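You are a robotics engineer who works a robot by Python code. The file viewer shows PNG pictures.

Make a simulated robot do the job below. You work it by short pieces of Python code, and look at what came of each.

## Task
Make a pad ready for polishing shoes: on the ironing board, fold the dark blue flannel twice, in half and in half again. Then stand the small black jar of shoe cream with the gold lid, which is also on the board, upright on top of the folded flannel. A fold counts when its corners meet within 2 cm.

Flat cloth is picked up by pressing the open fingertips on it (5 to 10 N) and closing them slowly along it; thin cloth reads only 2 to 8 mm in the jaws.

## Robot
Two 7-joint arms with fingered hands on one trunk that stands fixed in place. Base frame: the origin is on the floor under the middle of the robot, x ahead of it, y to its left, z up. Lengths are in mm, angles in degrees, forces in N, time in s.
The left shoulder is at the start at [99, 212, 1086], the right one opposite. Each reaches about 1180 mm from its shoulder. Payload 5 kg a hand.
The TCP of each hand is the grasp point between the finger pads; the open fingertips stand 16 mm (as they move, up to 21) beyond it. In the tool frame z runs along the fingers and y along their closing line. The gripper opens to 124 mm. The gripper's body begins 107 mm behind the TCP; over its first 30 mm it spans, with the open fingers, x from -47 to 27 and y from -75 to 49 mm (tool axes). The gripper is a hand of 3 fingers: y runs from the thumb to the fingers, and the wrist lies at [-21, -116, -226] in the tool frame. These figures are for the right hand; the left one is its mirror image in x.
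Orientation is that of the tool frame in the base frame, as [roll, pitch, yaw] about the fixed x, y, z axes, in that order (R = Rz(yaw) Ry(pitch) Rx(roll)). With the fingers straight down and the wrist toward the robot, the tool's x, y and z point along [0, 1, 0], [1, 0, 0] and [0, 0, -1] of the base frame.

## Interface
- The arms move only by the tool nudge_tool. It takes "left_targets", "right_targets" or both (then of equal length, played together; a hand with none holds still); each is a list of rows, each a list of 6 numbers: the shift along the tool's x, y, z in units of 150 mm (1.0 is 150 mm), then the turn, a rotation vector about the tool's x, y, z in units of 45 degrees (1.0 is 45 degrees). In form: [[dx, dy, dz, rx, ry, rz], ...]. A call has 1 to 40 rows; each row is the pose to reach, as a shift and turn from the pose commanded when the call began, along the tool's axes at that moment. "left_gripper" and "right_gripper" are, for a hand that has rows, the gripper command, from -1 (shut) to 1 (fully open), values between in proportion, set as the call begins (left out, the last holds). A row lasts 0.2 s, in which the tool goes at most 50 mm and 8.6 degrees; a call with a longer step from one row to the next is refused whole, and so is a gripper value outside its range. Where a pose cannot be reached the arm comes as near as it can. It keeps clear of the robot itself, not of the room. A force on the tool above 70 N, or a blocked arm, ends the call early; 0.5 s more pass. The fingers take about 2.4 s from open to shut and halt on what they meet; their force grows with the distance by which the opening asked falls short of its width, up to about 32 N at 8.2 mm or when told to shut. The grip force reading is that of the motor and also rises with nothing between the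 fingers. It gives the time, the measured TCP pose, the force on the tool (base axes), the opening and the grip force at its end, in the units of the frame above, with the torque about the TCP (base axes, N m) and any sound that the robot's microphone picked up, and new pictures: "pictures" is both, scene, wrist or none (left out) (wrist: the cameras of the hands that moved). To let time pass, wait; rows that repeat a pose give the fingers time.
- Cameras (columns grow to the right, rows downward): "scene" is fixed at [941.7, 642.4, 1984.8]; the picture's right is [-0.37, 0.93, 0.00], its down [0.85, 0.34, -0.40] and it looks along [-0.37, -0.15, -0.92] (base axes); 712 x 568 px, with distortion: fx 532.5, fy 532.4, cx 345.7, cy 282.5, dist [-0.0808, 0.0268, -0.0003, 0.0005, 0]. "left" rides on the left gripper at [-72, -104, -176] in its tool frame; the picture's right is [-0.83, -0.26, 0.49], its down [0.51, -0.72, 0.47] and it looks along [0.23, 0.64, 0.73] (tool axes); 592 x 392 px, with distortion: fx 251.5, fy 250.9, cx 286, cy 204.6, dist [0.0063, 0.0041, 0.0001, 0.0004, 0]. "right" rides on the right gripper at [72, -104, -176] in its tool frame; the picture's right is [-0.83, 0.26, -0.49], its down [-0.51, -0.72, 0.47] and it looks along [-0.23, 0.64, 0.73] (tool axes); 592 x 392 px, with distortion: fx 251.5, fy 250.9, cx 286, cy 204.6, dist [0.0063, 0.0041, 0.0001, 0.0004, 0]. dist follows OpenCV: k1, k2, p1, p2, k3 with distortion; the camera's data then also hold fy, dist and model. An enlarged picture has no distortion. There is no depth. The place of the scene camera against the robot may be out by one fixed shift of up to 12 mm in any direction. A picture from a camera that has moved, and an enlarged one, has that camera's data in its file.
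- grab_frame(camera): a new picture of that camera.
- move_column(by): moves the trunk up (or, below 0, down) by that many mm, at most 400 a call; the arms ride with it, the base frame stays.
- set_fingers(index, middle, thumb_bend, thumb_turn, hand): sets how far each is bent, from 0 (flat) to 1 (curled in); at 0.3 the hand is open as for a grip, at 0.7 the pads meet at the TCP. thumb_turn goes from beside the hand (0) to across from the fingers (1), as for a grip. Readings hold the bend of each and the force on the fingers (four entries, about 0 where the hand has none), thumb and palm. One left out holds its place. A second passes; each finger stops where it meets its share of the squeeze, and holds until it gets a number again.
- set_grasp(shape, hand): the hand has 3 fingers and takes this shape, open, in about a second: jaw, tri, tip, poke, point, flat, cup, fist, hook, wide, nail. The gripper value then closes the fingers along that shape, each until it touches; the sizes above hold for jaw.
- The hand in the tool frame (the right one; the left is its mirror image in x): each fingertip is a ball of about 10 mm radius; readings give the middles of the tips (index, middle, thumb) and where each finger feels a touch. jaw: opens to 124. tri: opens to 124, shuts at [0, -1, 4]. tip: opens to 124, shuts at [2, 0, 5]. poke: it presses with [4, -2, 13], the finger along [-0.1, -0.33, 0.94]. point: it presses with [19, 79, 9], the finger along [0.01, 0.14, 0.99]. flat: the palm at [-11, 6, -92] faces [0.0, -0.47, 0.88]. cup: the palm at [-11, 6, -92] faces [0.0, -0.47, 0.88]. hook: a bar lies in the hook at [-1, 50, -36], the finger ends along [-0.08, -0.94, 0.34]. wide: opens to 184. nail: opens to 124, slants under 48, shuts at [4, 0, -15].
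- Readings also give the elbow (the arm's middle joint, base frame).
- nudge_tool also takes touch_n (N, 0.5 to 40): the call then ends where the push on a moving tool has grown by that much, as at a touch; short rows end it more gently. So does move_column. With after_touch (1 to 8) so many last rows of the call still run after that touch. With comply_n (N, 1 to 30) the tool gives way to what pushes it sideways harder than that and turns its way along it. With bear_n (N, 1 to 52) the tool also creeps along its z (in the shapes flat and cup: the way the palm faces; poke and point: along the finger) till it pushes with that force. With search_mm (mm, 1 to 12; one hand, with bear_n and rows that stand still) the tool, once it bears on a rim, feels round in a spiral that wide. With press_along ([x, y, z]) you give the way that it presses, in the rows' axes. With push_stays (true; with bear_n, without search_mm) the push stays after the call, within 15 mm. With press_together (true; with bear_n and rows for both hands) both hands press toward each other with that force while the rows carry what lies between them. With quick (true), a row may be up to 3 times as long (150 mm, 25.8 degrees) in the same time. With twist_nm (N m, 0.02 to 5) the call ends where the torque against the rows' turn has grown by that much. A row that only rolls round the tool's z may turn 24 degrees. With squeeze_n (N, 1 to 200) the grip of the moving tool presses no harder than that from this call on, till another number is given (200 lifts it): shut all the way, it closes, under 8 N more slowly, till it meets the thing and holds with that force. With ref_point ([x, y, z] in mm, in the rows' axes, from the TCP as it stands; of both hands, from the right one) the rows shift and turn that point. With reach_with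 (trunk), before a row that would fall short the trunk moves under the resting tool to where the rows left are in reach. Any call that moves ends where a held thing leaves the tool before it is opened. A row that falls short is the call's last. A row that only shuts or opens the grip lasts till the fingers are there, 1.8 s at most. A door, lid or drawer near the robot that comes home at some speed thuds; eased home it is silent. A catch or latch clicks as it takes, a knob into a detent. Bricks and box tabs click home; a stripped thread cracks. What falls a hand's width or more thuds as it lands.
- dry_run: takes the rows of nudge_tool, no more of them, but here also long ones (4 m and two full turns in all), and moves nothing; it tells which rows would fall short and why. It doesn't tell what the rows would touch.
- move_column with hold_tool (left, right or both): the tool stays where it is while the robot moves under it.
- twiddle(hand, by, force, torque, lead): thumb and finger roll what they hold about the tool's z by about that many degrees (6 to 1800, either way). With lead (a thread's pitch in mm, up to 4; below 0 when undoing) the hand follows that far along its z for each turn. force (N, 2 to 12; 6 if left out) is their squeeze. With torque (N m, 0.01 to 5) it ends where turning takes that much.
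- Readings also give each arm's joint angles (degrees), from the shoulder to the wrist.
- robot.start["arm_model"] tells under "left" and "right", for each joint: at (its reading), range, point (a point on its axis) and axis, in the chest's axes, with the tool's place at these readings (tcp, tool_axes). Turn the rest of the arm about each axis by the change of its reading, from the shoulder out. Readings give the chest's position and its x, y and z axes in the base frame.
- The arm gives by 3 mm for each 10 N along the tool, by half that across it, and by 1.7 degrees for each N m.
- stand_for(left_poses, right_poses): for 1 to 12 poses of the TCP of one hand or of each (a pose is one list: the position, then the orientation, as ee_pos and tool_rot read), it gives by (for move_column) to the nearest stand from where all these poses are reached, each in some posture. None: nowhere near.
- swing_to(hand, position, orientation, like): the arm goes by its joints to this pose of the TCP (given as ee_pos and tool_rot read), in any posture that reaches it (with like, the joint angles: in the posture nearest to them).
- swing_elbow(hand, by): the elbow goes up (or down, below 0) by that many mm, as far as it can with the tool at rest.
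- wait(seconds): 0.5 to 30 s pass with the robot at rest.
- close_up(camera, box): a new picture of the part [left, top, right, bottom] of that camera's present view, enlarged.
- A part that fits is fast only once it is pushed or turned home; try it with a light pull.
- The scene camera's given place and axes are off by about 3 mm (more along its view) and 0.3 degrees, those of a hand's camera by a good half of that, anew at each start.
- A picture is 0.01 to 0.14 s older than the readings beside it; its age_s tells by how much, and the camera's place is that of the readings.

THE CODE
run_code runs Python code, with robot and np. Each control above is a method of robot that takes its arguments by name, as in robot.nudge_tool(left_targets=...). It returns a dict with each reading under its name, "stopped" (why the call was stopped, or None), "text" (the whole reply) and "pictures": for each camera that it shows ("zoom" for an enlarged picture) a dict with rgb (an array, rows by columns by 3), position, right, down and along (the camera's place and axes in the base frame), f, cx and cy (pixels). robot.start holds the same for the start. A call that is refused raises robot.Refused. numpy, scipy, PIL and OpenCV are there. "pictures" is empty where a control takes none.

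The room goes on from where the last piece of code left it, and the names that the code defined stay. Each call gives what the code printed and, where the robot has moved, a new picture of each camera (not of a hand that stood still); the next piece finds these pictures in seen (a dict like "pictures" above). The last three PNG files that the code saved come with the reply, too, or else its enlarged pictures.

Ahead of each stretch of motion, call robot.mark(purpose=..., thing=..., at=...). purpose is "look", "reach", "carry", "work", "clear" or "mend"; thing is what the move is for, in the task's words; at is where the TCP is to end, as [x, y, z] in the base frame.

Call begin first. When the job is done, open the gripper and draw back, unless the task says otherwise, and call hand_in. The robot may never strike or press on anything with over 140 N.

Request:
begin()

```text
The code runs in /workdir/runs/start0.
t: 0.0
left_ee_pos: [395.1, 601.3, 1101.8]
left_tool_rot: [-180.0, 0.0, 90.0]
left_contact_force: [-0.4, -0.6, 0.1]
left_wrist_torque: [-0.01, 0.0, 0.0]
left_gripper_width: 123.3
left_grasp_force: 0.0
left_shape: jaw
left_bend: [0.3, 0.3, 0.3, 0.97]
left_finger forces: [0.1, 0.0, 0.0, 0.0, 0.0, 0.0]
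left_fingertips: [[-9.2, 71.2, 4.7], [15.7, 71.2, 4.7], [0.1, -71.4, 1.8]]
left_joint angles: [10.5, 68.5, 82.2, 122.1, 91.1, -110.2, 11.5]
left_elbow: [44.3, 669.9, 956.1]
right_ee_pos: [686.2, 37.2, 1155.3]
right_tool_rot: [179.9, 0.0, 90.0]
right_contact_force: [0.1, -0.5, -0.5]
right_wrist_torque: [0.0, 0.0, -0.01]
right_gripper_width: 123.8
right_grasp_force: 0.1
right_shape: jaw
right_bend: [0.3, 0.3, 0.3, 0.97]
right_finger forces: [0.0, 0.1, 0.1, 0.1, 0.0, 0.1]
right_fingertips: [[8.9, 70.7, 4.4], [-15.4, 71.9, 4.8], [0.1, -72.0, 2.9]]
right_joint angles: [140.1, 25.6, -68.4, 107.8, -107.1, 106.3, -104.3]
right_elbow: [527.5, -386.8, 1207.1]
trunk travel left (down, up): [-275.0, 288.0]
chest position: [83.4, -0.8, 1098.7]
chest axes: [[0.8074, 0.0002, -0.59], [-0.0002, 1.0, 0.0], [0.59, 0.0001, 0.8074]]
at 0 s; pictures: scene, right, left
```

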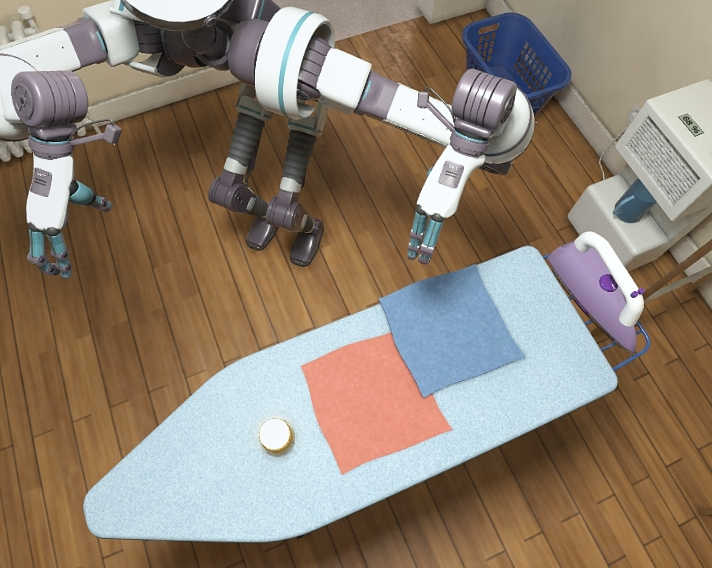

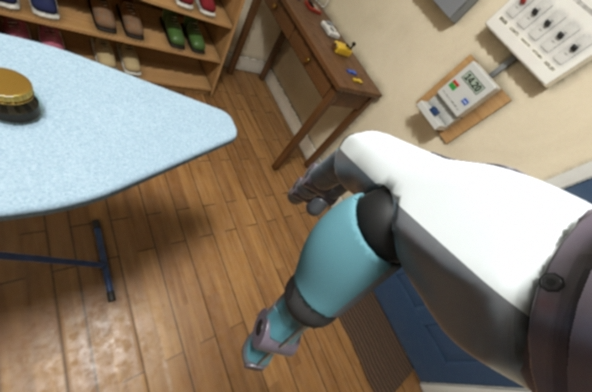

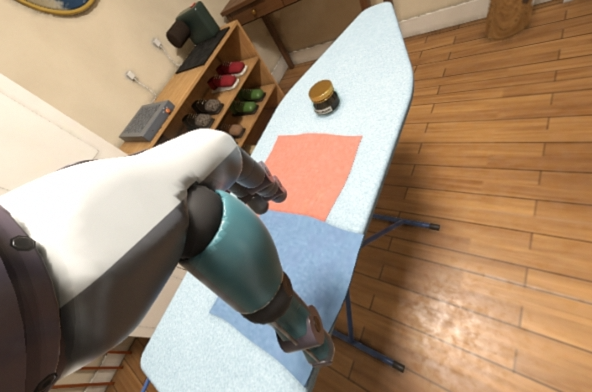

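```python
print(robot.start.keys())
for k,v in robot.start['pictures'].items():
    print(k,{a:b for a,b in v.items() if a!='rgb'})
print(robot.start['arm_model'])
z1=robot.close_up(camera='scene',box=[360,240,560,420])
z2=robot.close_up(camera='scene',box=[230,310,470,500])
print(z1['text'])
print({a:b for a,b in z1['pictures']['zoom'].items() if a!='rgb'}, z1['pictures']['zoom']['rgb'].shape)
```

```text
dict_keys(['stopped', 'text', 't', 'left_ee_pos', 'left_tool_rot', 'left_contact_force', 'left_wrist_torque', 'left_gripper_width', 'left_grasp_force', 'left_shape', 'left_bend', 'left_finger forces', 'left_fingertips', 'left_joint angles', 'left_elbow', 'right_ee_pos', 'right_tool_rot', 'right_contact_force', 'right_wrist_torque', 'right_gripper_width', 'right_grasp_force', 'right_shape', 'right_bend', 'right_finger forces', 'right_fingertips', 'right_joint angles', 'right_elbow', 'trunk travel left (down, up)', 'chest position', 'chest axes', 'pictures', 'arm_model'])
scene {'position': array([ 941.7,  642.4, 1984.8]), 'right': array([-0.3748,  0.9271,  0.    ]), 'down': array([ 0.8483,  0.343 , -0.4035]), 'along': array([-0.374 , -0.1512, -0.915 ]), 'f': 532.5, 'cx': 345.7, 'cy': 282.5, 'fy': 532.4, 'dist': array([-0.0808,  0.0268, -0.0003,  0.0005,  0.    ]), 'model': 'radial', 'age_s': 0.089}
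right {'position': array([ 582.6,  109.9, 1331.4]), 'right': array([ 0.2612, -0.8303,  0.4924]), 'down': array([-0.7212, -0.5069, -0.4722]), 'along': array([ 0.6416, -0.2318, -0.7312]), 'f': 251.5, 'cx': 286.0, 'cy': 204.6, 'fy': 250.9, 'dist': array([0.0063, 0.0041, 0.0001, 0.0004, 0.    ]), 'model': 'radial', 'age_s': 0.05}
left {'position': array([ 290.8,  528.8, 1279.8]), 'right': array([-0.2618, -0.8307, -0.4913]), 'down': array([-0.7217,  0.5066, -0.472 ]), 'along': array([ 0.641,  0.231, -0.732]), 'f': 251.5, 'cx': 286.0, 'cy': 204.6, 'fy': 250.9, 'dist': array([0.0063, 0.0041, 0.0001, 0.0004, 0.    ]), 'model': 'radial', 'age_s': 0.051}
{'left': {'at': [10.53, 68.55, 82.16, 122.1, 91.12, -110.24, 11.54], 'range': [[-66.0, 170.0], [-23.0, 147.0], [-147.0, 147.0], [2.0, 144.0], [-164.0, 164.0], [-115.0, 115.0], [-172.0, 172.0]], 'point': [[20.0, 127.9, 0.0], [20.0, 211.7, 0.0], [29.6, 345.3, -51.6], [50.7, 670.0, -138.6], [43.0, 678.7, 6.8], [23.6, 622.4, 301.1], [76.2, 622.4, 285.2]], 'axis': [[0.0, -1.0, 0.0], [0.9832, 0.0, 0.1827], [-0.0668, -0.9307, 0.3595], [0.9972, -0.0499, 0.0562], [0.0647, 0.1877, -0.9801], [-0.0578, -0.9798, -0.1914], [-0.9571, -0.0001, 0.2897]], 'slides': [False, False, False, False, False, False, False], 'tcp': [250.1, 601.0, 187.3], 'tool_axes': [[-0.0001, 1.0, -0.0001], [0.8074, 0.0002, 0.59], [0.59, 0.0, -0.8074]]}, 'right': {'at': [140.1, 25.62, -68.4, 107.76, -107.08, 106.26, -104.29], 'range': [[-66.0, 170.0], [-23.0, 147.0], [-147.0, 147.0], [2.0, 144.0], [-164.0, 164.0], [-115.0, 115.0], [-172.0, 172.0]], 'point': [[20.0, -128.0, 0.0], [20.0, -211.7, 0.0], [103.0, -273.8, 99.3], [295.8, -388.5, 350.5], [287.1, -262.6, 423.6], [227.1, 16.8, 515.9], [279.8, 16.8, 500.1]], 'axis': [[0.0, -1.0, 0.0], [0.7672, 0.0, -0.6414], [0.5783,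 -0.4324, 0.6918], [-0.8154, -0.3319, 0.4743], [-0.1998, 0.9303, 0.3075], [-0.2798, 0.2466, -0.9278], [0.9574, 0.0, -0.2887]], 'slides': [False, False, False, False, False, False, False], 'tcp': [453.8, 38.1, 402.4], 'tool_axes': [[0.0, 1.0, -0.0002], [0.8068, 0.0001, 0.5909], [0.5909, -0.0001, -0.8068]]}}
3.12 times; it has an f, cx and cy of its own
{'position': array([ 941.7,  642.4, 1984.8]), 'right': array([-0.3748,  0.9271,  0.    ]), 'down': array([ 0.8483,  0.343 , -0.4035]), 'along': array([-0.374 , -0.1512, -0.915 ]), 'f': 1660.7, 'cx': -6.4, 'cy': 134.1, 'age_s': 0.089} (571, 712, 3)
at 0 s; pictures: 002_zoom.png, 003_zoom.png
```

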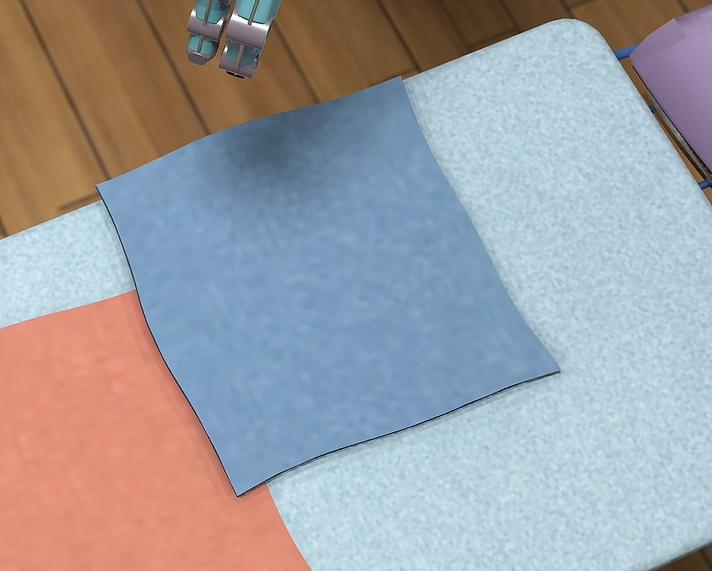

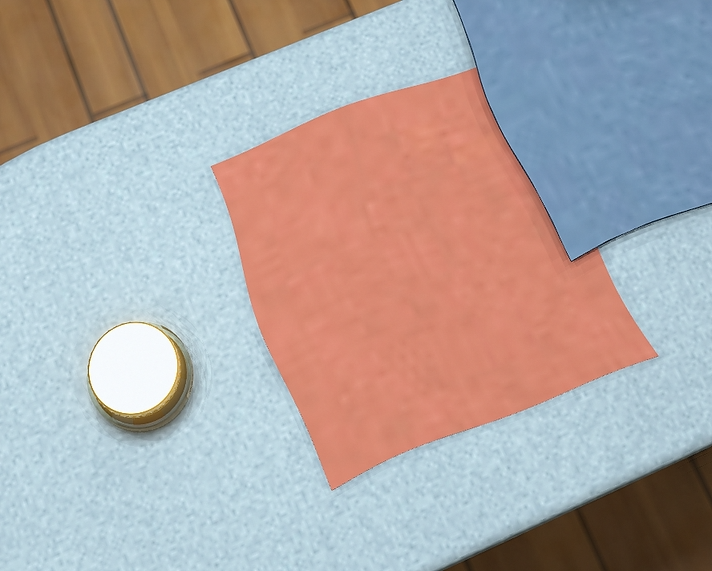

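```python
import cv2
from scipy.spatial.transform import Rotation as Rot
from PIL import Image
def ray(p,u,v):
    fy=p.get('fy',p['f'])
    if 'dist' in p and p['dist'] is not None:
        K=np.array([[p['f'],0,p['cx']],[0,fy,p['cy']],[0,0,1]])
        x,y=cv2.undistortPoints(np.array([[[u,v]]],float),K,np.array(p['dist']))[0,0]
    else:
        x,y=(u-p['cx'])/p['f'],(v-p['cy'])/fy
    d=x*np.array(p['right'])+y*np.array(p['down'])+np.array(p['along'])
    return np.array(p['position'],float),d/np.linalg.norm(d)
def onz(p,u,v,z):
    o,d=ray(p,u,v); return o+d*(z-o[2])/d[2]
def proj(p,X):
    X=np.array(X,float)-p['position']; 
    c=np.array([X@p['right'],X@p['down'],X@p['along']])
    fy=p.get('fy',p['f'])
    K=np.array([[p['f'],0,p['cx']],[0,fy,p['cy']],[0,0,1]])
    d=np.array(p['dist']) if 'dist' in p else np.zeros(5)
    return cv2.projectPoints(c[None],np.zeros(3),np.zeros(3),K,d)[0].ravel()
def tri(*rays):
    A=np.zeros((3,3));b=np.zeros(3)
    for o,d in rays:
        M=np.eye(3)-np.outer(d,d);A+=M;b+=M@o
    X=np.linalg.solve(A,b)
    return X,[float(np.linalg.norm(np.cross(X-o,d))) for o,d in rays]
Z1=z1['pictures']['zoom'];Z2=z2['pictures']['zoom']
L1=robot.close_up(camera='left',box=[250,60,400,240])['pictures']['zoom']
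L2=robot.close_up(camera='left',box=[190,200,390,392])['pictures']['zoom']
R1=robot.close_up(camera='right',box=[0,40,250,230])['pictures']['zoom']
```

```text
at 0 s; pictures: 004_zoom.png, 005_zoom.png, 006_zoom.png
```

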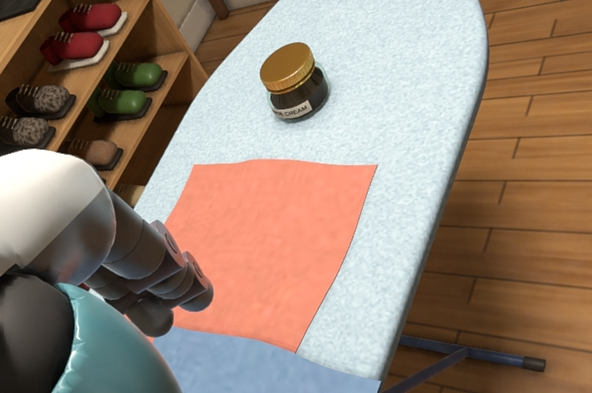

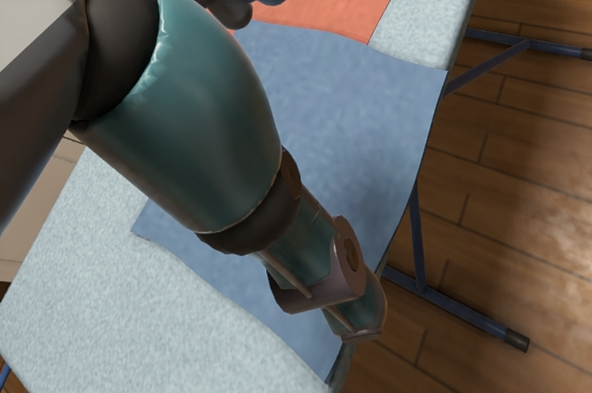

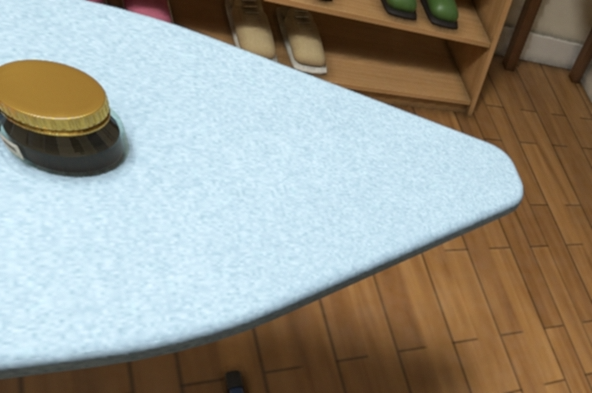

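```python
np.set_printoptions(precision=1,suppress=True)
for n,a,b in [('red near',(Z2,211,166),(L1,377,165)),('red far',(Z2,332,490),(L1,193,165)),('cross',(Z2,475,69),(L1,296,352)),
 ('blue NR',(Z1,96,186),(L2,447,71)),('blue FL',(Z1,560,372),(L2,131,231)),('blue NL',(Z1,401,76),(L2,328,385)),('lid',(Z2,133,368),(L1,286,62))]:
    print(n,tri(ray(*a),ray(*b)))
print('lid',tri(ray(Z2,133,368),ray(R1,48,89)))
print('lid',tri(ray(L1,286,62),ray(R1,48,89)))
```

```text
red near (array([703.7, 442. , 871.2]), [0.3073510763777493, 0.3073510763776033])
red far (array([877.4, 610. , 873.9]), [1.648662976861946, 1.6486629768619785])
cross (array([560.4, 595.4, 869.4]), [0.022589854946971154, 0.022589854947275403])
blue NR (array([496.8, 543.2, 871.4]), [0.8593663362266327, 0.8593663362267109])
blue FL (array([504.7, 889.7, 872.3]), [2.9506994393999224, 2.9506994393996537])
blue NL (array([326.7, 723.8, 869.8]), [2.2654263724460857, 2.265426372446293])
lid (array([859.7, 458.9, 927.3]), [0.6254465042961265, 0.6254465042960354])
lid (array([855.1, 463.5, 930.3]), [6.044351205570274, 6.044351205570424])
lid (array([845. , 460.3, 937. ]), [0.4483480012446817, 0.44834800124468255])
at 0 s; pictures: none, as the robot has not moved
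```

```python
S0=robot.start['pictures']['scene']
ZB=870.
blue={'NR':onz(Z1,96,186,872),'NL':onz(Z1,401,76,872),'FL':onz(Z1,560,372,872),'FR':onz(Z1,238,496,874)}
for k,v in blue.items(): print(k,v)
ks=list(blue)
for i in range(4): 
    d=blue[ks[(i+1)%4]]-blue[ks[i]];print(ks[i],ks[(i+1)%4],np.linalg.norm(d),np.degrees(np.arctan2(d[1],d[0])))
red={'NR':onz(Z2,211,166,871),'FR':onz(Z2,332,490,871),'FL':onz(Z2,658,355,871)}
print(red)
for uv in [(530,246),(618,380),(215,378),(300,535),(85,515)]: print(uv,onz(S0,*uv,870))
def topview(p,z=871,x0=200,x1=1150,y0=100,y1=1100,s=1.0,name='top.png',grid=50,marks=[]):
    xs=np.arange(x1,x0,-1/s); ys=np.arange(y1,y0,-1/s)
    X,Y=np.meshgrid(xs,ys,indexing='ij')
    P=np.stack([X,Y,np.full_like(X,z)],-1).reshape(-1,3)-p['position']
    c=np.stack([P@p['right'],P@p['down'],P@p['along']],-1)
    x=c[:,0]/c[:,2];y=c[:,1]/c[:,2]
    if 'dist' in p:
        k1,k2,p1,p2,k3=p['dist'];r2=x*x+y*y;f=1+k1*r2+k2*r2*r2+k3*r2**3
        x,y=x*f+2*p1*x*y+p2*(r2+2*x*x),y*f+p1*(r2+2*y*y)+2*p2*x*y
    u=(x*p['f']+p['cx']).reshape(X.shape).astype(np.float32);v=(y*p.get('fy',p['f'])+p['cy']).reshape(X.shape).astype(np.float32)
    u[c[:,2].reshape(X.shape)<=0]=-1
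    im=cv2.remap(np.ascontiguousarray(p['rgb']),u,v,cv2.INTER_LINEAR)
    if grid:
        ov=im.copy()
        for gx in range(int(np.ceil(x0/grid))*grid,x1,grid):
            r=int((x1-gx)*s);cv2.line(ov,(0,r),(im.shape[1],r),(255,255,0),1);cv2.putText(im,str(gx),(2,r-2),0,0.4,(255,255,255),1)
        for gy in range(int(np.ceil(y0/grid))*grid,y1,grid):
            r=int((y1-gy)*s);cv2.line(ov,(r,0),(r,im.shape[0]),(255,255,0),1);cv2.putText(im,str(gy),(r+2,12),0,0.4,(255,255,255),1)
        im=cv2.addWeighted(im,0.75,ov,0.25,0)
    for m in marks: cv2.circle(im,(int((y1-m[1])*s),int((x1-m[0])*s)),3,(255,0,255),-1)
    if name: Image.fromarray(im).save(name)
    return im
topview(S0,x0=100,x1=1200,y0=0,y1=1150,s=0.8,grid=100);
```

```text
NR [497.1 542.5 872. ]
NL [329.5 721.7 872. ]
FL [506.7 887.3 872. ]
FR [671.1 708.8 874. ]
NR NL 245.44520339975304 133.0733864851849
NL FL 242.51693181644933 43.06750557195306
FL FR 242.73533359829088 -47.345031067475034
FR NR 240.76781110836617 -136.28412983147143
{'NR': array([703.7, 441.6, 871. ]), 'FR': array([877.5, 608.3, 871. ]), 'FL': array([710. , 785.8, 871. ])}
(530, 246) [233.4 829.6 870. ]
(618, 380) [ 479.2 1089.9  870. ]
(215, 378) [797.4 282.9 870. ]
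(300, 535) [1010.7  575.5  870. ]
(85, 515) [1143.5  169.3  870. ]
at 0 s; pictures: top.png
```

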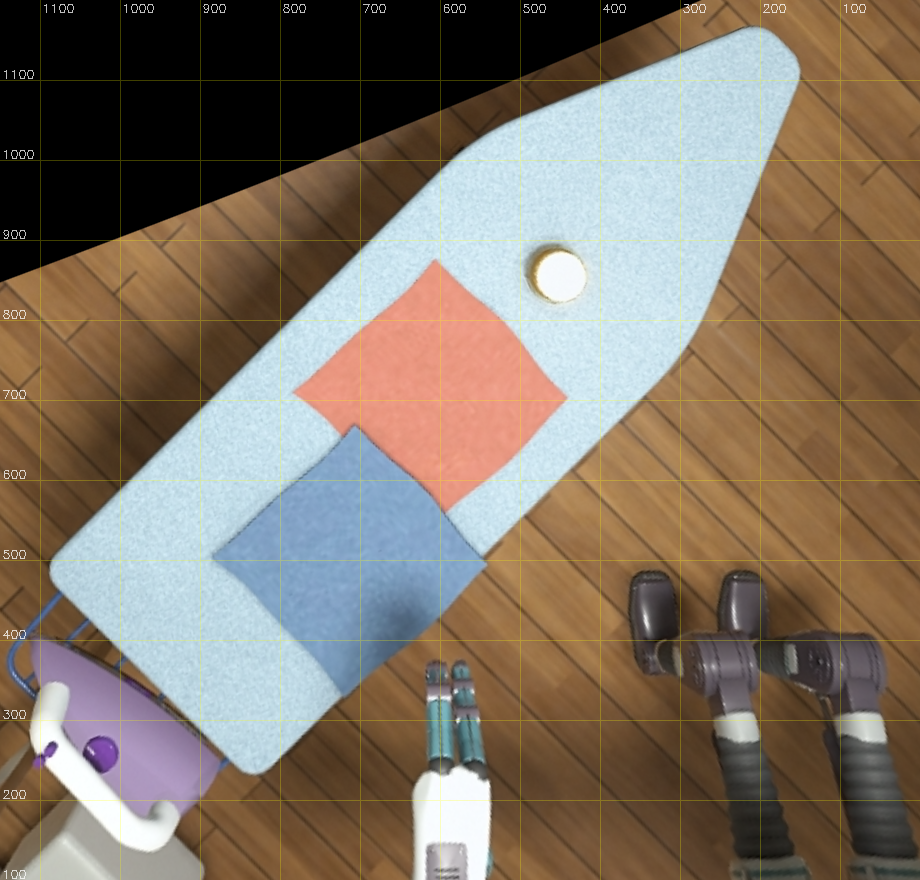

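```python
Za=robot.close_up(camera='scene',box=[370,250,490,345])['pictures']['zoom']
Zb=robot.close_up(camera='left',box=[300,195,400,295])['pictures']['zoom']
Zc=robot.close_up(camera='left',box=[285,70,365,125])['pictures']['zoom']
U=np.array([0.682,-0.731,0]);U/=np.linalg.norm(U);V=np.array([-U[1],U[0],0]);W=np.array([0,0,1.])
def uv(P): return np.array([P@U,P@V,P[2]])
def B(u,v,z): return u*U+v*V+z*W
for k,v in blue.items(): print(k,uv(v))
for k,v in red.items(): print('red',k,uv(v))
for p in [(0,238),(100,201),(410,77),(550,21)]: print('board edge',uv(onz(Z1,*p,868)))
```

```text
NR [-57.5 733.5 872. ]
NL [-303.   733.3  872. ]
FL [-303.2  975.8  872. ]
FR [-60.5 974.3 874. ]
red NR [157.1 815.8 871. ]
red FR [ 153.8 1056.6  871. ]
red FL [ -90.2 1055.2  871. ]
board edge [ 21.1 744.6 868. ]
board edge [-56.6 744.  868. ]
board edge [-310.6  735.   868. ]
board edge [-430.9  730.8  868. ]
at 0 s; pictures: 007_zoom.png, 008_zoom.png, 009_zoom.png
```

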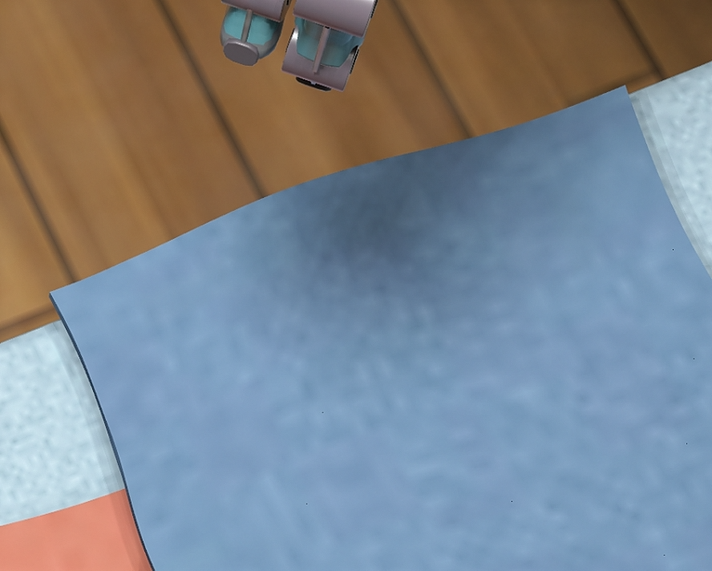

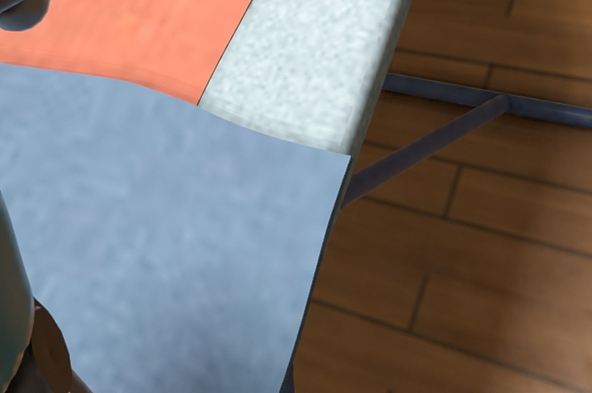

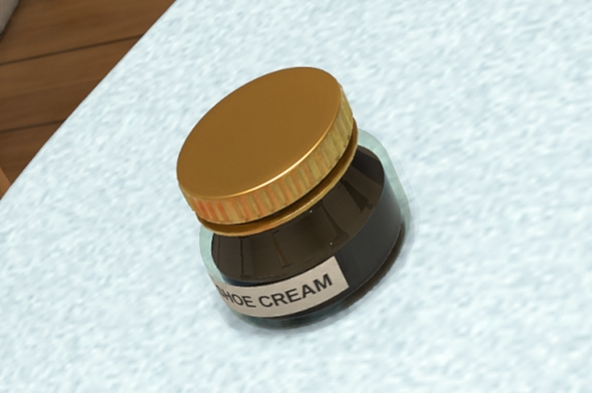

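```python
print('NR',[uv(tri(ray(Za,50,292),ray(Zb,350,155))[0])],tri(ray(Za,50,292),ray(Zb,350,155))[1])
print('cross',uv(tri(ray(Za,123,490),ray(Zb,200,104))[0]))
for z in (872,868,864,860,855,850):
    print(z,'scene edge',uv(onz(Za,0,343,z)),uv(onz(Za,56,322,z)),uv(onz(Za,635,94,z)),'left edge outer',uv(onz(Zb,410,0,z)),uv(onz(Zb,354,165,z)),'inner',uv(onz(Zb,398,0,z)),uv(onz(Zb,345,150,z)))
for p in [(50,292),(150,250),(270,197),(380,161),(500,132),(626,86)]: print('near edge',uv(onz(Za,*p,872)))
# jar lid
for z in (925,928,931):
    print(z,[uv(onz(Z2,*p,z)) for p in [(88,370),(179,366),(135,322),(133,414)]])
    print(z,[uv(onz(Zc,*p,z)) for p in [(177,170),(339,90),(255,80),(290,165)]])
im1=topview(Z1,z=872,x0=280,x1=720,y0=500,y1=940,s=1.5,name=None)
im2=topview(robot.start['pictures']['left'],z=872,x0=280,x1=720,y0=500,y1=940,s=1.5,name=None)
Image.fromarray(np.hstack([im1,im2])).save('top.png')
```

```text
NR [array([-58.4, 733.4, 872.6])] [0.8185501628148442, 0.8185501628149856]
cross [-53.2 815.1 869.6]
872 scene edge [-32.2 745.2 872. ] [-55.3 744.9 872. ] [-304.8  737.5  872. ] left edge outer [ 21.1 734.1 872. ] [-62.9 730.8 872. ] inner [ 20.2 739.4 872. ] [-57.3 737.  872. ]
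868 scene edge [-32.9 743.8 868. ] [-56.2 743.5 868. ] [-306.5  736.1  868. ] left edge outer [ 23.2 735.6 868. ] [-61.6 732.4 868. ] inner [ 22.2 741.  868. ] [-56.  738.6 868. ]
864 scene edge [-33.7 742.5 864. ] [-57.  742.2 864. ] [-308.2  734.7  864. ] left edge outer [ 25.3 737.2 864. ] [-60.4 733.9 864. ] inner [ 24.2 742.6 864. ] [-54.7 740.2 864. ]
860 scene edge [-34.4 741.1 860. ] [-57.8 740.8 860. ] [-309.9  733.3  860. ] left edge outer [ 27.3 738.8 860. ] [-59.2 735.4 860. ] inner [ 26.3 744.3 860. ] [-53.4 741.8 860. ]
855 scene edge [-35.3 739.4 855. ] [-58.8 739.1 855. ] [-312.1  731.6  855. ] left edge outer [ 29.9 740.8 855. ] [-57.6 737.4 855. ] inner [ 28.8 746.3 855. ] [-51.8 743.8 855. ]
850 scene edge [-36.2 737.7 850. ] [-59.8 737.4 850. ] [-314.2  729.8  850. ] left edge outer [ 32.4 742.7 850. ] [-56.1 739.3 850. ] inner [ 31.4 748.3 850. ] [-50.2 745.8 850. ]
near edge [-57.9 732.7 872. ]
near edge [-100.5  730.4  872. ]
near edge [-152.7  726.5  872. ]
near edge [-199.   727.9  872. ]
near edge [-248.   733.4  872. ]
near edge [-303.1  733.1  872. ]
925 [array([278.9, 932.2, 925. ]), array([221.9, 951.4, 925. ]), array([240.3, 913.7, 925. ]), array([259.7, 969.5, 925. ])]
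925 [array([240.8, 973. , 925. ]), array([270.2, 921.1, 925. ]), array([281.4, 959.7, 925. ]), array([237. , 925.2, 925. ])]
928 [array([278.6, 932.8, 928. ]), array([221.7, 951.9, 928. ]), array([240.1, 914.3, 928. ]), array([259.4, 970. , 928. ])]
928 [array([237.2, 969.7, 928. ]), array([266.4, 918.1, 928. ]), array([277.5, 956.5, 928. ]), array([233.4, 922.2, 928. ])]
931 [array([278.3, 933.3, 931. ]), array([221.6, 952.4, 931. ]), array([239.9, 914.9, 931. ]), array([259.2, 970.4, 931. ])]
931 [array([233.6, 966.3, 931. ]), array([262.5, 915.2, 931. ]), array([273.5, 953.2, 931. ]), array([229.8, 919.2, 931. ])]
at 0 s; pictures: top.png
```

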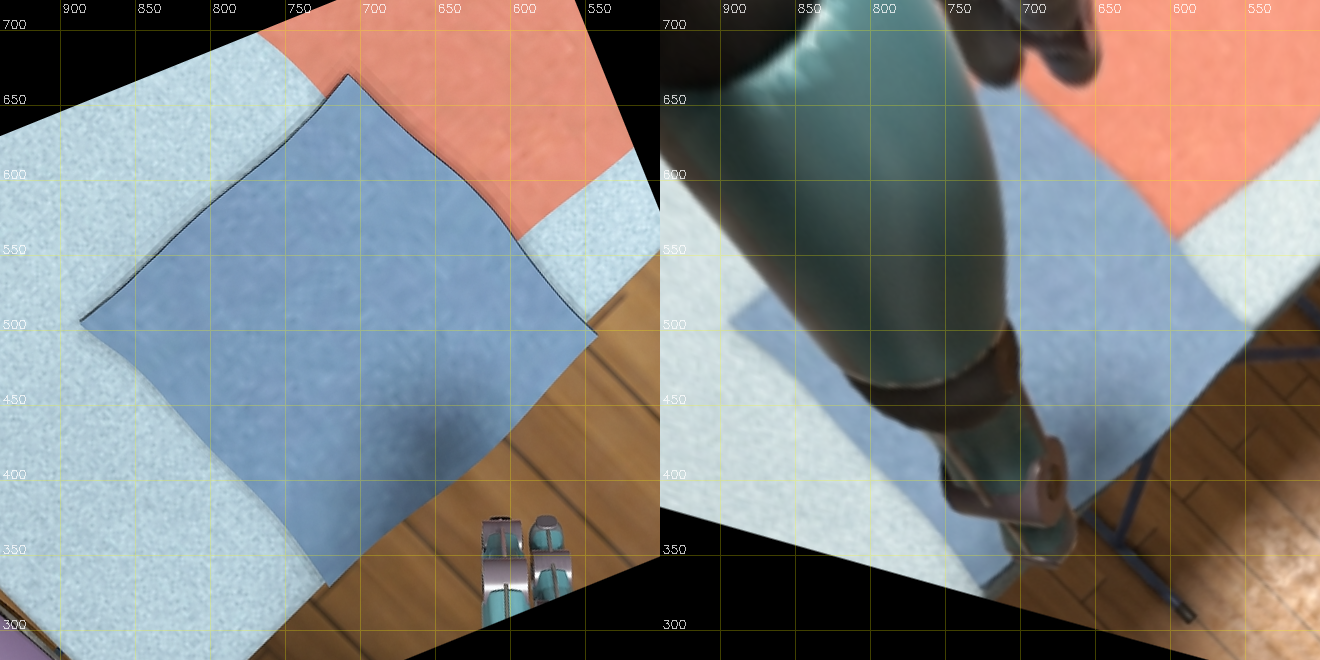

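```python
def Rtool(head,tilt=0,side=0):
    # head: heading of tool y in the board frame (0=+U, 90=+V); tilt>0: fingers point forward along y heading
    h=np.radians(head); y=np.cos(h)*U+np.sin(h)*V; z=-W; x=np.cross(y,z)
    R=np.stack([x,y,z],1)
    return R@Rot.from_euler('x',-tilt,degrees=True).as_matrix()@Rot.from_euler('y',side,degrees=True).as_matrix()
def eul(R): return Rot.from_matrix(R).as_euler('xyz',degrees=True)
def pose(P,R): return [float(a) for a in list(P)+list(eul(R))]
print(Rtool(90,45)[:,2]@V)
def sf(l=None,r=None):
    kw={}
    if l: kw['left_poses']=l
    if r: kw['right_poses']=r
    try:
        o=robot.stand_for(**kw); return o['text']
    except robot.Refused as e: return 'refused '+str(e)
print('plan2',sf([pose(B(-285,740,880),Rtool(90,45)),pose(B(-285,965,890),Rtool(90,0))],[pose(B(-80,740,880),Rtool(90,45)),pose(B(-80,965,890),Rtool(90,0))]))
print('plan2 b',sf(None,[pose(B(-80,965,890),Rtool(90,-25))]))
print('plan1',sf([pose(B(-285,955,885),Rtool(0)),pose(B(-70,955,890),Rtool(0,-30))],[pose(B(-285,760,885),Rtool(180)),pose(B(-70,760,890),Rtool(180,30))]))
print('jar L',sf([pose(B(250,942,900),Rtool(60))]))
print('jar R',sf(None,[pose(B(250,942,900),Rtool(90,20)),pose(B(-122,912,915),Rtool(100,20))]))
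```

```text
0.7071067811865476
plan2 by: None
plan2 b by: None
plan1 by: None
jar L by: 0.0
jar R by: None
at 0 s; pictures: scene
```

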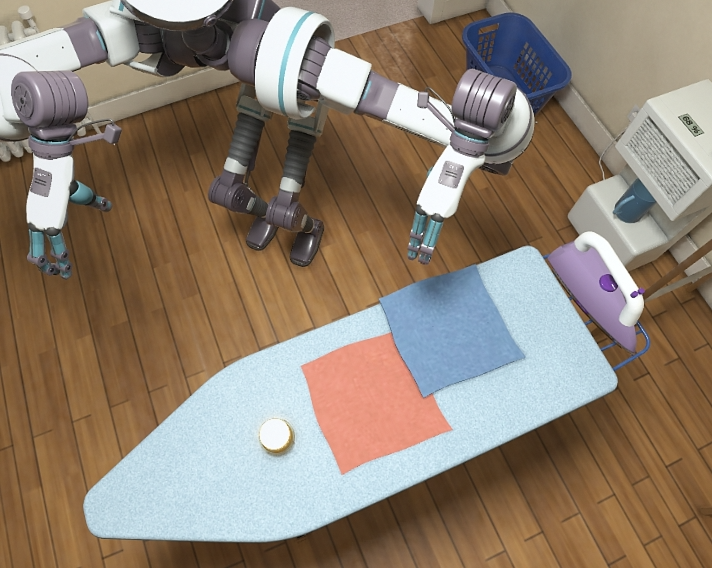

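```python
for nm,P in [('NL',B(-285,750,885)),('NR',B(-80,750,885)),('FR',B(-80,960,890)),('FL',B(-285,960,885))]:
    for hand in 'lr':
        out=[]
        for head,tilt in [(90,0),(90,20),(90,45),(120,0),(120,30),(150,0),(180,0),(0,0),(0,-30),(45,0)]:
            p=[pose(P,Rtool(head,tilt))]
            t=sf(p,None) if hand=='l' else sf(None,p)
            out.append(f'{head}/{tilt}:{t[4:]}')
        print(nm,hand,' '.join(out))
```

```text
NL l 90/0:0.0 90/20:0.0 90/45:0.0 120/0:0.0 120/30:0.0 150/0:0.0 180/0:0.0 0/0:0.0 0/-30:0.0 45/0:0.0
NL r 90/0:None 90/20:None 90/45:None 120/0:None 120/30:None 150/0:None 180/0:None 0/0:None 0/-30:None 45/0:None
NR l 90/0:0.0 90/20:100.0 90/45:100.0 120/0:0.0 120/30:0.0 150/0:0.0 180/0:0.0 0/0:0.0 0/-30:0.0 45/0:0.0
NR r 90/0:None 90/20:0.0 90/45:0.0 120/0:0.0 120/30:0.0 150/0:None 180/0:None 0/0:None 0/-30:None 45/0:None
FR l 90/0:0.0 90/20:0.0 90/45:0.0 120/0:0.0 120/30:0.0 150/0:0.0 180/0:0.0 0/0:0.0 0/-30:0.0 45/0:0.0
FR r 90/0:None 90/20:None 90/45:None 120/0:None 120/30:None 150/0:None 180/0:None 0/0:None 0/-30:None 45/0:None
FL l 90/0:0.0 90/20:0.0 90/45:0.0 120/0:0.0 120/30:0.0 150/0:0.0 180/0:0.0 0/0:0.0 0/-30:0.0 45/0:0.0
FL r 90/0:None 90/20:None 90/45:None 120/0:None 120/30:None 150/0:None 180/0:None 0/0:None 0/-30:None 45/0:None
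at 0 s; pictures: scene
```

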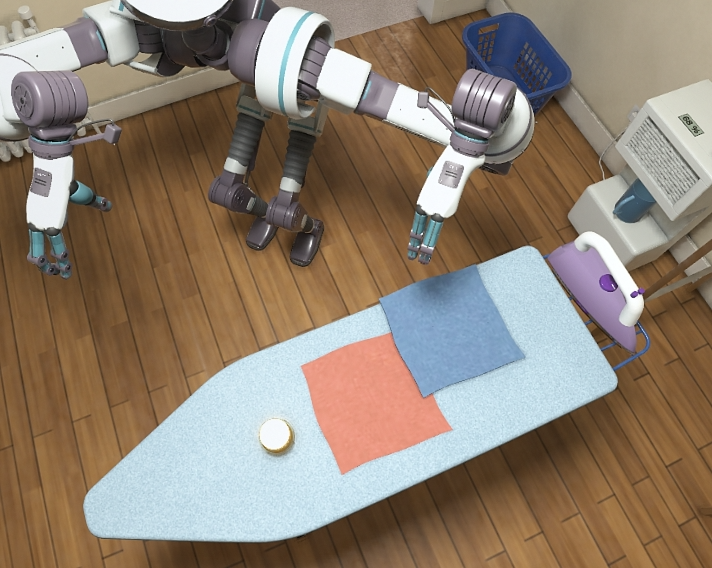

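```python
im=Za['rgb'].astype(float)
d=im[...,2]-im[...,0]
pts=[]
for c in range(54,622):
    r0=int(np.interp(c,[50,150,270,380,500,626],[292,250,197,161,132,86]))
    col=d[r0-9:r0+10,c]
    a,b=col[:3].mean(),col[-3:].mean()
    f=np.clip((col-a)/(b-a),0,1)
    pts.append(uv(onz(Za,c,r0+9.5-f.sum(),872)))
pts=np.array(pts)
from scipy.ndimage import gaussian_filter1d as gf
sl=np.gradient(gf(pts[:,1],4))/np.gradient(gf(pts[:,0],4))
cv=np.full((600,1000,3),255,np.uint8)
for p,s in zip(pts,sl):
    x=int((p[0]+305)*4)
    cv2.circle(cv,(x,int(150-(p[1]-730)*25)),1,(0,0,0),-1); cv2.circle(cv,(x,int(450-s*900)),1,(255,0,0),-1)
for g in range(-300,-50,20): cv2.line(cv,(int((g+305)*4),0),(int((g+305)*4),600),(200,200,200),1)
Image.fromarray(cv).save('edge.png')
Zd=robot.close_up(camera='scene',box=[440,255,560,380])['pictures']['zoom']
Image.fromarray(Zd['rgb']).save('zd.png')
```

```text
at 0 s; pictures: edge.png, zd.png
```

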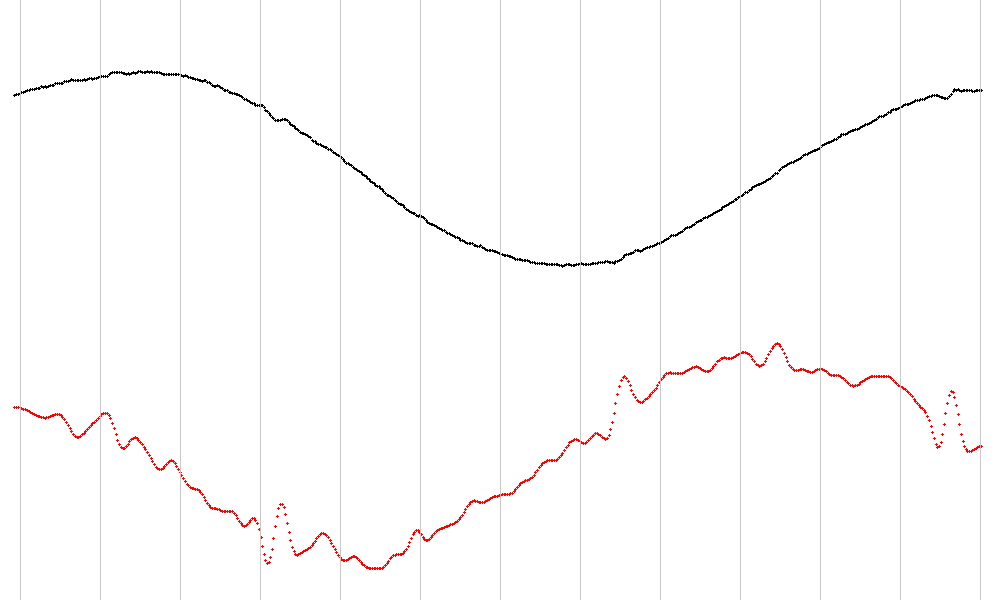

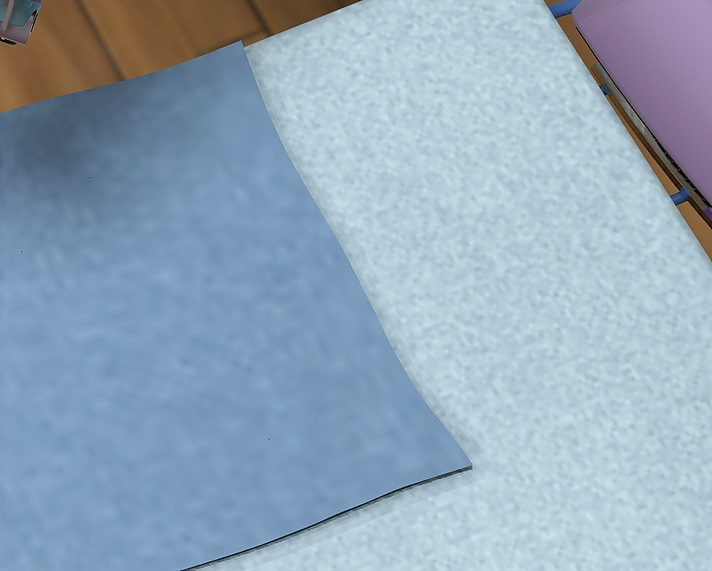

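```python
from scipy.spatial.transform import Slerp
last=dict(robot.start)
cmdP=np.array([395.1,601.3,1101.8]);cmdR=Rot.from_euler('xyz',[-180,0,90],degrees=True).as_matrix()
def rows_from(path,P0=None,R0=None):
    P0=cmdP if P0 is None else P0;R0=cmdR if R0 is None else R0
    return [[float(a) for a in list(R0.T@(P-P0)/150)+list(np.degrees(Rot.from_matrix(R0.T@R).as_rotvec())/45)] for P,R in path]
def seg(P0,R0,P1,R1,ds=35,da=7,n=None,ease=False):
    ang=np.degrees(Rot.from_matrix(R0.T@R1).magnitude())
    if n is None: n=max(1,int(np.ceil(max(np.linalg.norm(P1-P0)/ds,ang/da)*(1.3 if ease else 1))))
    s=Slerp([0,1],Rot.from_matrix([R0,R1]))
    ts=np.arange(1,n+1)/n
    if ease: ts=0.5*ts+0.5*(3*ts**2-2*ts**3)
    return [(P0+(P1-P0)*t,s(min(t,1)).as_matrix()) for t in ts]
def show(o):
    R=Rot.from_euler('xyz',o['left_tool_rot'],degrees=True).as_matrix();P=np.array(o['left_ee_pos'])
    print('t',o['t'],'stopped',o['stopped'],'uv',uv(P),'rot',o['left_tool_rot'],'F',o['left_contact_force'],'w',o['left_gripper_width'],'gf',o['left_grasp_force'])
    print(' ff',o['left_finger forces'],'tips',[list(np.round(uv(P+R@np.array(t)),1)) for t in o['left_fingertips']].__repr__().replace('np.float64',''),'q',o['left_joint angles'],'elb',o['left_elbow'])
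def go(path,**kw):
    global cmdP,cmdR,last
    o=robot.nudge_tool(left_targets=rows_from(path),**kw)
    last=o
    cmdP,cmdR=path[-1][0].copy(),path[-1][1].copy()
    show(o);return o
def dry(path):
    o=robot.dry_run(left_targets=rows_from(path));print(o['text']);return o
for p in [(0.25,),]: pass
for q in [(244,43),(260,100),(335,238),(385,340),(430,415),(471,467)]: print(uv(onz(Zd,*q,872)))
for q in [(96,186),(125,255),(145,320),(185,395),(215,445),(238,496)]: print('R',uv(onz(Z1,*q,872)))
dry([(B(-275,854,930),Rtool(0)),(B(-275,854,885),Rtool(0)),(B(-180,854,970),Rtool(0,-25)),(B(-80,854,900),Rtool(0,-50))])
dry([(B(-120,700,900),Rtool(90,50)),(B(-120,730,870),Rtool(90,50)),(B(-120,850,970),Rtool(90,0)),(B(-120,970,900),Rtool(90,-45))])
print('iron',[uv(onz(S0,*q,z)) for q,z in [((548,255),870),((635,350),870),((590,240),980),((635,305),980)]])
```

```text
[-303.6  734.6  872. ]
[-296.7  766.5  872. ]
[-297.3  847.4  872. ]
[-295.3  903.8  872. ]
[-297.6  945.3  872. ]
[-303.5  975.2  872. ]
R [-57.5 733.5 872. ]
R [-56.6 789.7 872. ]
R [-51. 839. 872.]
R [-55.5 898.1 872. ]
R [-60.6 937.  872. ]
R [-60.9 974.  872. ]
every row is in reach
left fingertips at the last pose, as now bent (base frame): [[593.0, 604.0, 843.0], [610.0, 621.0, 842.0], [537.0, 676.0, 954.0]]
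left hand would fall short: row 1, 2, 3 (row 1: joint 4 at its end (1 is at the shoulder); short by 116.0 mm and 37.0 degrees; another posture of the arm reaches the last pose; with reach_with the robot looks for a place from which the rows are in reach)
left fingertips at the last pose, as now bent (base frame): [[668.0, 775.0, 847.0], [651.0, 793.0, 846.0], [589.0, 714.0, 949.0]]
iron [array([-476.1,  773.2,  870. ]), array([-542.9, 1050.2,  870. ]), array([-517.9,  809.3,  980. ]), array([-526.4,  975.3,  980. ])]
at 0 s; pictures: scene
```

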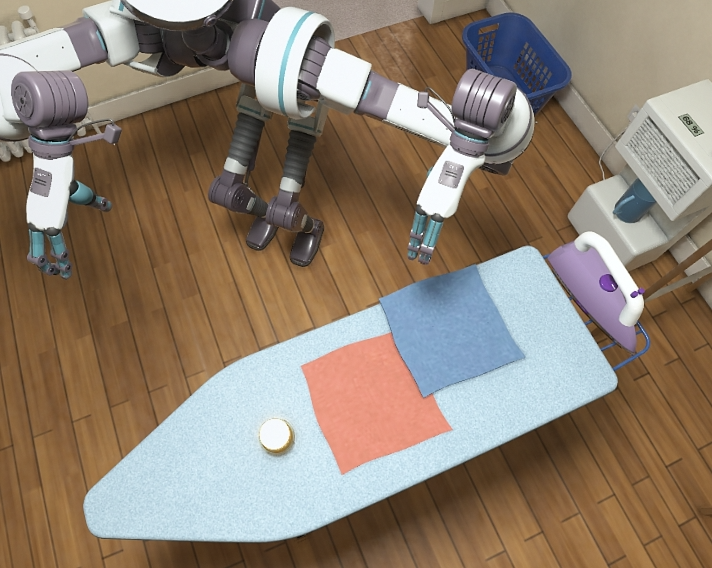

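```python
def RU(a): return Rot.from_rotvec(np.radians(a)*U).as_matrix()
print((RU(-45)@Rtool(90,45))[:,2])
for u_ in (-80,-50):
  for v_ in (735,800,850,880,920):
    out=[]
    for head,tilt,a in [(90,45,0),(120,45,0),(135,45,0),(120,45,-25),(135,45,-25),(120,45,-45),(135,45,-45),(135,55,-60),(150,55,-60)]:
        t=sf(None,[pose(B(u_,v_,888),RU(a)@Rtool(head,tilt))])
        out.append(f'{head}/{tilt}/{a}:{t[4:]}')
    print(u_,v_,' '.join(out))
```

```text
[ 0.  0. -1.]
-80 735 90/45/0:0.0 120/45/0:0.0 135/45/0:0.0 120/45/-25:0.0 135/45/-25:0.0 120/45/-45:0.0 135/45/-45:-100.0 135/55/-60:-100.0 150/55/-60:-200.0
-80 800 90/45/0:0.0 120/45/0:0.0 135/45/0:0.0 120/45/-25:0.0 135/45/-25:-100.0 120/45/-45:-100.0 135/45/-45:-100.0 135/55/-60:-100.0 150/55/-60:-200.0
-80 850 90/45/0:None 120/45/0:-100.0 135/45/0:-200.0 120/45/-25:-100.0 135/45/-25:-100.0 120/45/-45:None 135/45/-45:None 135/55/-60:None 150/55/-60:None
-80 880 90/45/0:None 120/45/0:-200.0 135/45/0:-200.0 120/45/-25:None 135/45/-25:None 120/45/-45:None 135/45/-45:None 135/55/-60:None 150/55/-60:None
-80 920 90/45/0:None 120/45/0:-200.0 135/45/0:-200.0 120/45/-25:None 135/45/-25:None 120/45/-45:None 135/45/-45:None 135/55/-60:None 150/55/-60:None
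-50 735 90/45/0:0.0 120/45/0:0.0 135/45/0:0.0 120/45/-25:0.0 135/45/-25:0.0 120/45/-45:0.0 135/45/-45:-100.0 135/55/-60:-100.0 150/55/-60:-200.0
-50 800 90/45/0:0.0 120/45/0:0.0 135/45/0:0.0 120/45/-25:0.0 135/45/-25:-100.0 120/45/-45:-100.0 135/45/-45:-100.0 135/55/-60:-100.0 150/55/-60:-200.0
-50 850 90/45/0:0.0 120/45/0:0.0 135/45/0:-200.0 120/45/-25:-100.0 135/45/-25:-100.0 120/45/-45:None 135/45/-45:None 135/55/-60:None 150/55/-60:None
-50 880 90/45/0:None 120/45/0:-200.0 135/45/0:-200.0 120/45/-25:-100.0 135/45/-25:-100.0 120/45/-45:None 135/45/-45:None 135/55/-60:None 150/55/-60:None
-50 920 90/45/0:None 120/45/0:-200.0 135/45/0:-200.0 120/45/-25:None 135/45/-25:None 120/45/-45:None 135/45/-45:None 135/55/-60:None 150/55/-60:None
at 0 s; pictures: scene
```

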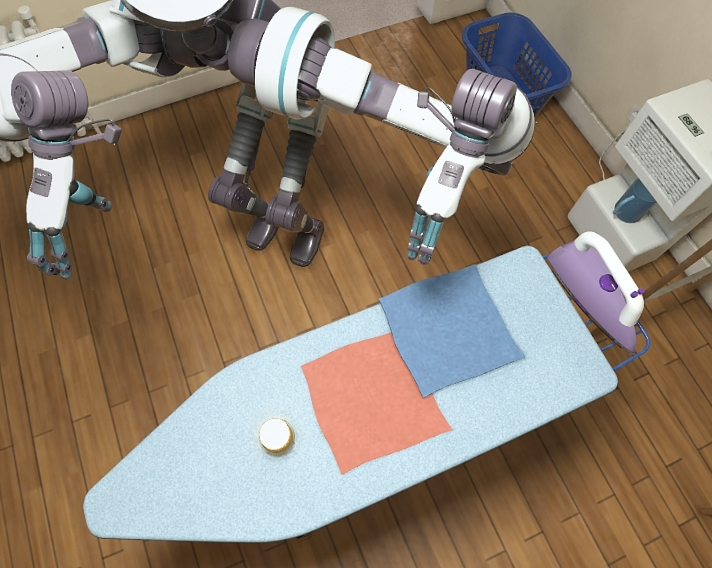

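```python
AM=robot.start['arm_model']['left']
def fk(q,st):
    C=np.array(st['chest position']);A=np.array(st['chest axes']).T
    T=np.eye(4);pts=[]
    for i in range(7):
        p=np.array(AM['point'][i]);a=np.array(AM['axis'][i]);a=a/np.linalg.norm(a)
        pts.append(C+A@(T[:3,:3]@p+T[:3,3]))
        R=Rot.from_rotvec(a*np.radians(q[i]-AM['at'][i])).as_matrix()
        M=np.eye(4);M[:3,:3]=R;M[:3,3]=p-R@p;T=T@M
    P=C+A@(T[:3,:3]@np.array(AM['tcp'])+T[:3,3]);R=A@T[:3,:3]@np.array(AM['tool_axes']).T
    return P,R,pts
P,R,pts=fk(AM['at'],robot.start);print(P,R,[uv(p) for p in pts])
for tilt in (25,35,45):
    print('tilt',tilt)
    dry([(B(-181,715,930),Rtool(90,tilt)),(B(-181,730,872),Rtool(90,tilt)),(B(-181,850,950),Rtool(90,0)),(B(-181,965,895),Rtool(90,-35))])
    print(sf([pose(B(-181,720,872),Rtool(90,tilt)),pose(B(-181,965,895),Rtool(90,-35))]))
```

```text
[ 395.7  600.3 1102.4] [[-0.  1. -0.]
 [ 1.  0.  0.]
 [-0.  0. -1.]] [array([ -25. ,  159.5, 1086.9]), array([ -86.3,  216.6, 1086.9]), array([-199.5,  291.2, 1039.6]), array([-460.4,  487.5,  956.9]), array([-412.5,  551.7, 1078.8]), array([-263.5,  628.8, 1327.9]), array([-241.,  653., 1284.])]
tilt 25
left hand would fall short: row 1, 2 (row 1: joint 4 at its end (1 is at the shoulder); short by 44.0 mm and 12.0 degrees; another posture of the arm reaches the last pose; with reach_with the robot looks for a place from which the rows are in reach)
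left fingertips at the last pose, as now bent (base frame): [[629.0, 822.0, 851.0], [612.0, 840.0, 850.0], [538.0, 749.0, 935.0]]
by: 100.0
tilt 35
left hand would fall short: row 1, 2, 3 (row 1: joint 4 at its end (1 is at the shoulder); short by 63.0 mm and 20.0 degrees; another posture of the arm reaches the last pose; with reach_with the robot looks for a place from which the rows are in reach)
left fingertips at the last pose, as now bent (base frame): [[629.0, 822.0, 851.0], [612.0, 840.0, 850.0], [538.0, 749.0, 935.0]]
by: 100.0
tilt 45
left hand would fall short: row 1, 2, 3 (row 1: joint 4 at its end (1 is at the shoulder); short by 76.0 mm and 27.0 degrees; another posture of the arm reaches the last pose; with reach_with the robot looks for a place from which the rows are in reach)
left fingertips at the last pose, as now bent (base frame): [[629.0, 822.0, 851.0], [612.0, 840.0, 850.0], [538.0, 749.0, 935.0]]
by: 100.0
at 0 s; pictures: scene
```

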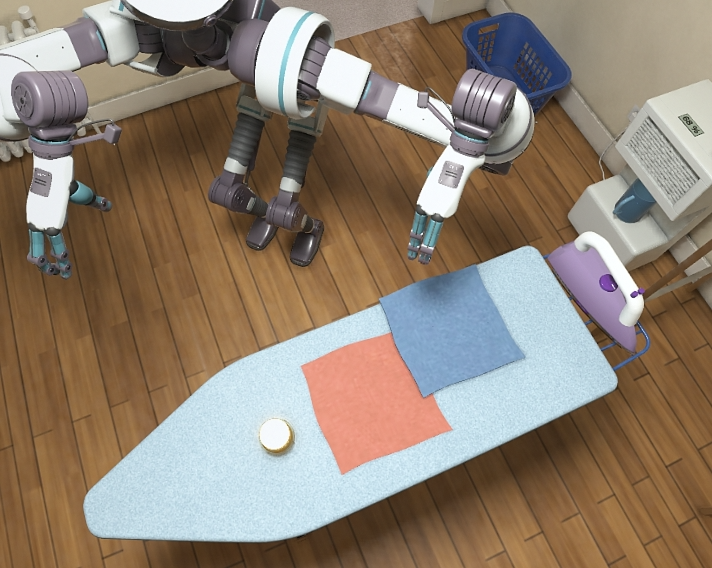

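```python
robot.mark(purpose='reach',thing='dark blue flannel',at=[395,601,1102])
o=robot.move_column(by=180,hold_tool='left');last=o
print(o['text'])
for tilt in (35,45):
    dry([(B(-181,715,930),Rtool(90,tilt)),(B(-181,720,868),Rtool(90,tilt)),(B(-181,850,950),Rtool(90,0)),(B(-181,965,895),Rtool(90,-35))])
```

```text
t: 3.3
left_ee_pos: [397.2, 601.3, 1101.2]
left_tool_rot: [-179.9, 0.0, 90.0]
left_contact_force: [0.3, -0.2, -0.3]
left_wrist_torque: [0.01, -0.01, 0.0]
left_gripper_width: 123.3
left_grasp_force: 0.0
left_shape: jaw
left_bend: [0.3, 0.3, 0.3, 0.97]
left_finger forces: [0.0, 0.1, 0.0, 0.0, 0.1, 0.0]
left_fingertips: [[-9.2, 71.2, 4.7], [15.7, 71.2, 4.7], [0.1, -71.4, 1.8]]
left_joint angles: [0.8, 52.3, 65.8, 128.2, 76.0, -99.6, 3.0]
left_elbow: [-30.7, 609.3, 1011.5]
right_ee_pos: [687.8, 38.2, 1335.7]
right_tool_rot: [179.8, 0.0, 90.0]
right_contact_force: [0.0, -0.8, 0.4]
right_wrist_torque: [-0.05, 0.01, 0.02]
right_gripper_width: 123.5
right_grasp_force: 0.1
right_shape: jaw
right_bend: [0.3, 0.3, 0.3, 0.97]
right_finger forces: [0.0, 0.0, 0.0, 0.0, 0.0, 0.1]
right_fingertips: [[8.9, 70.7, 4.4], [-15.4, 71.9, 4.8], [0.1, -72.0, 2.9]]
right_joint angles: [132.0, 25.7, -72.4, 103.1, -106.4, 101.9, -107.1]
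right_elbow: [490.7, -386.7, 1396.7]
trunk travel left (down, up): [-455.0, 108.0]
chest position: [48.1, -0.5, 1268.6]
chest axes: [[0.9033, 0.0, -0.4291], [0.0, 1.0, 0.0], [0.4291, 0.0, 0.9033]]
every row is in reach
left fingertips at the last pose, as now bent (base frame): [[629.0, 822.0, 851.0], [612.0, 840.0, 850.0], [538.0, 749.0, 935.0]]
every row is in reach
left fingertips at the last pose, as now bent (base frame): [[629.0, 822.0, 851.0], [612.0, 840.0, 850.0], [538.0, 749.0, 935.0]]
at 3 s; pictures: scene, right
```

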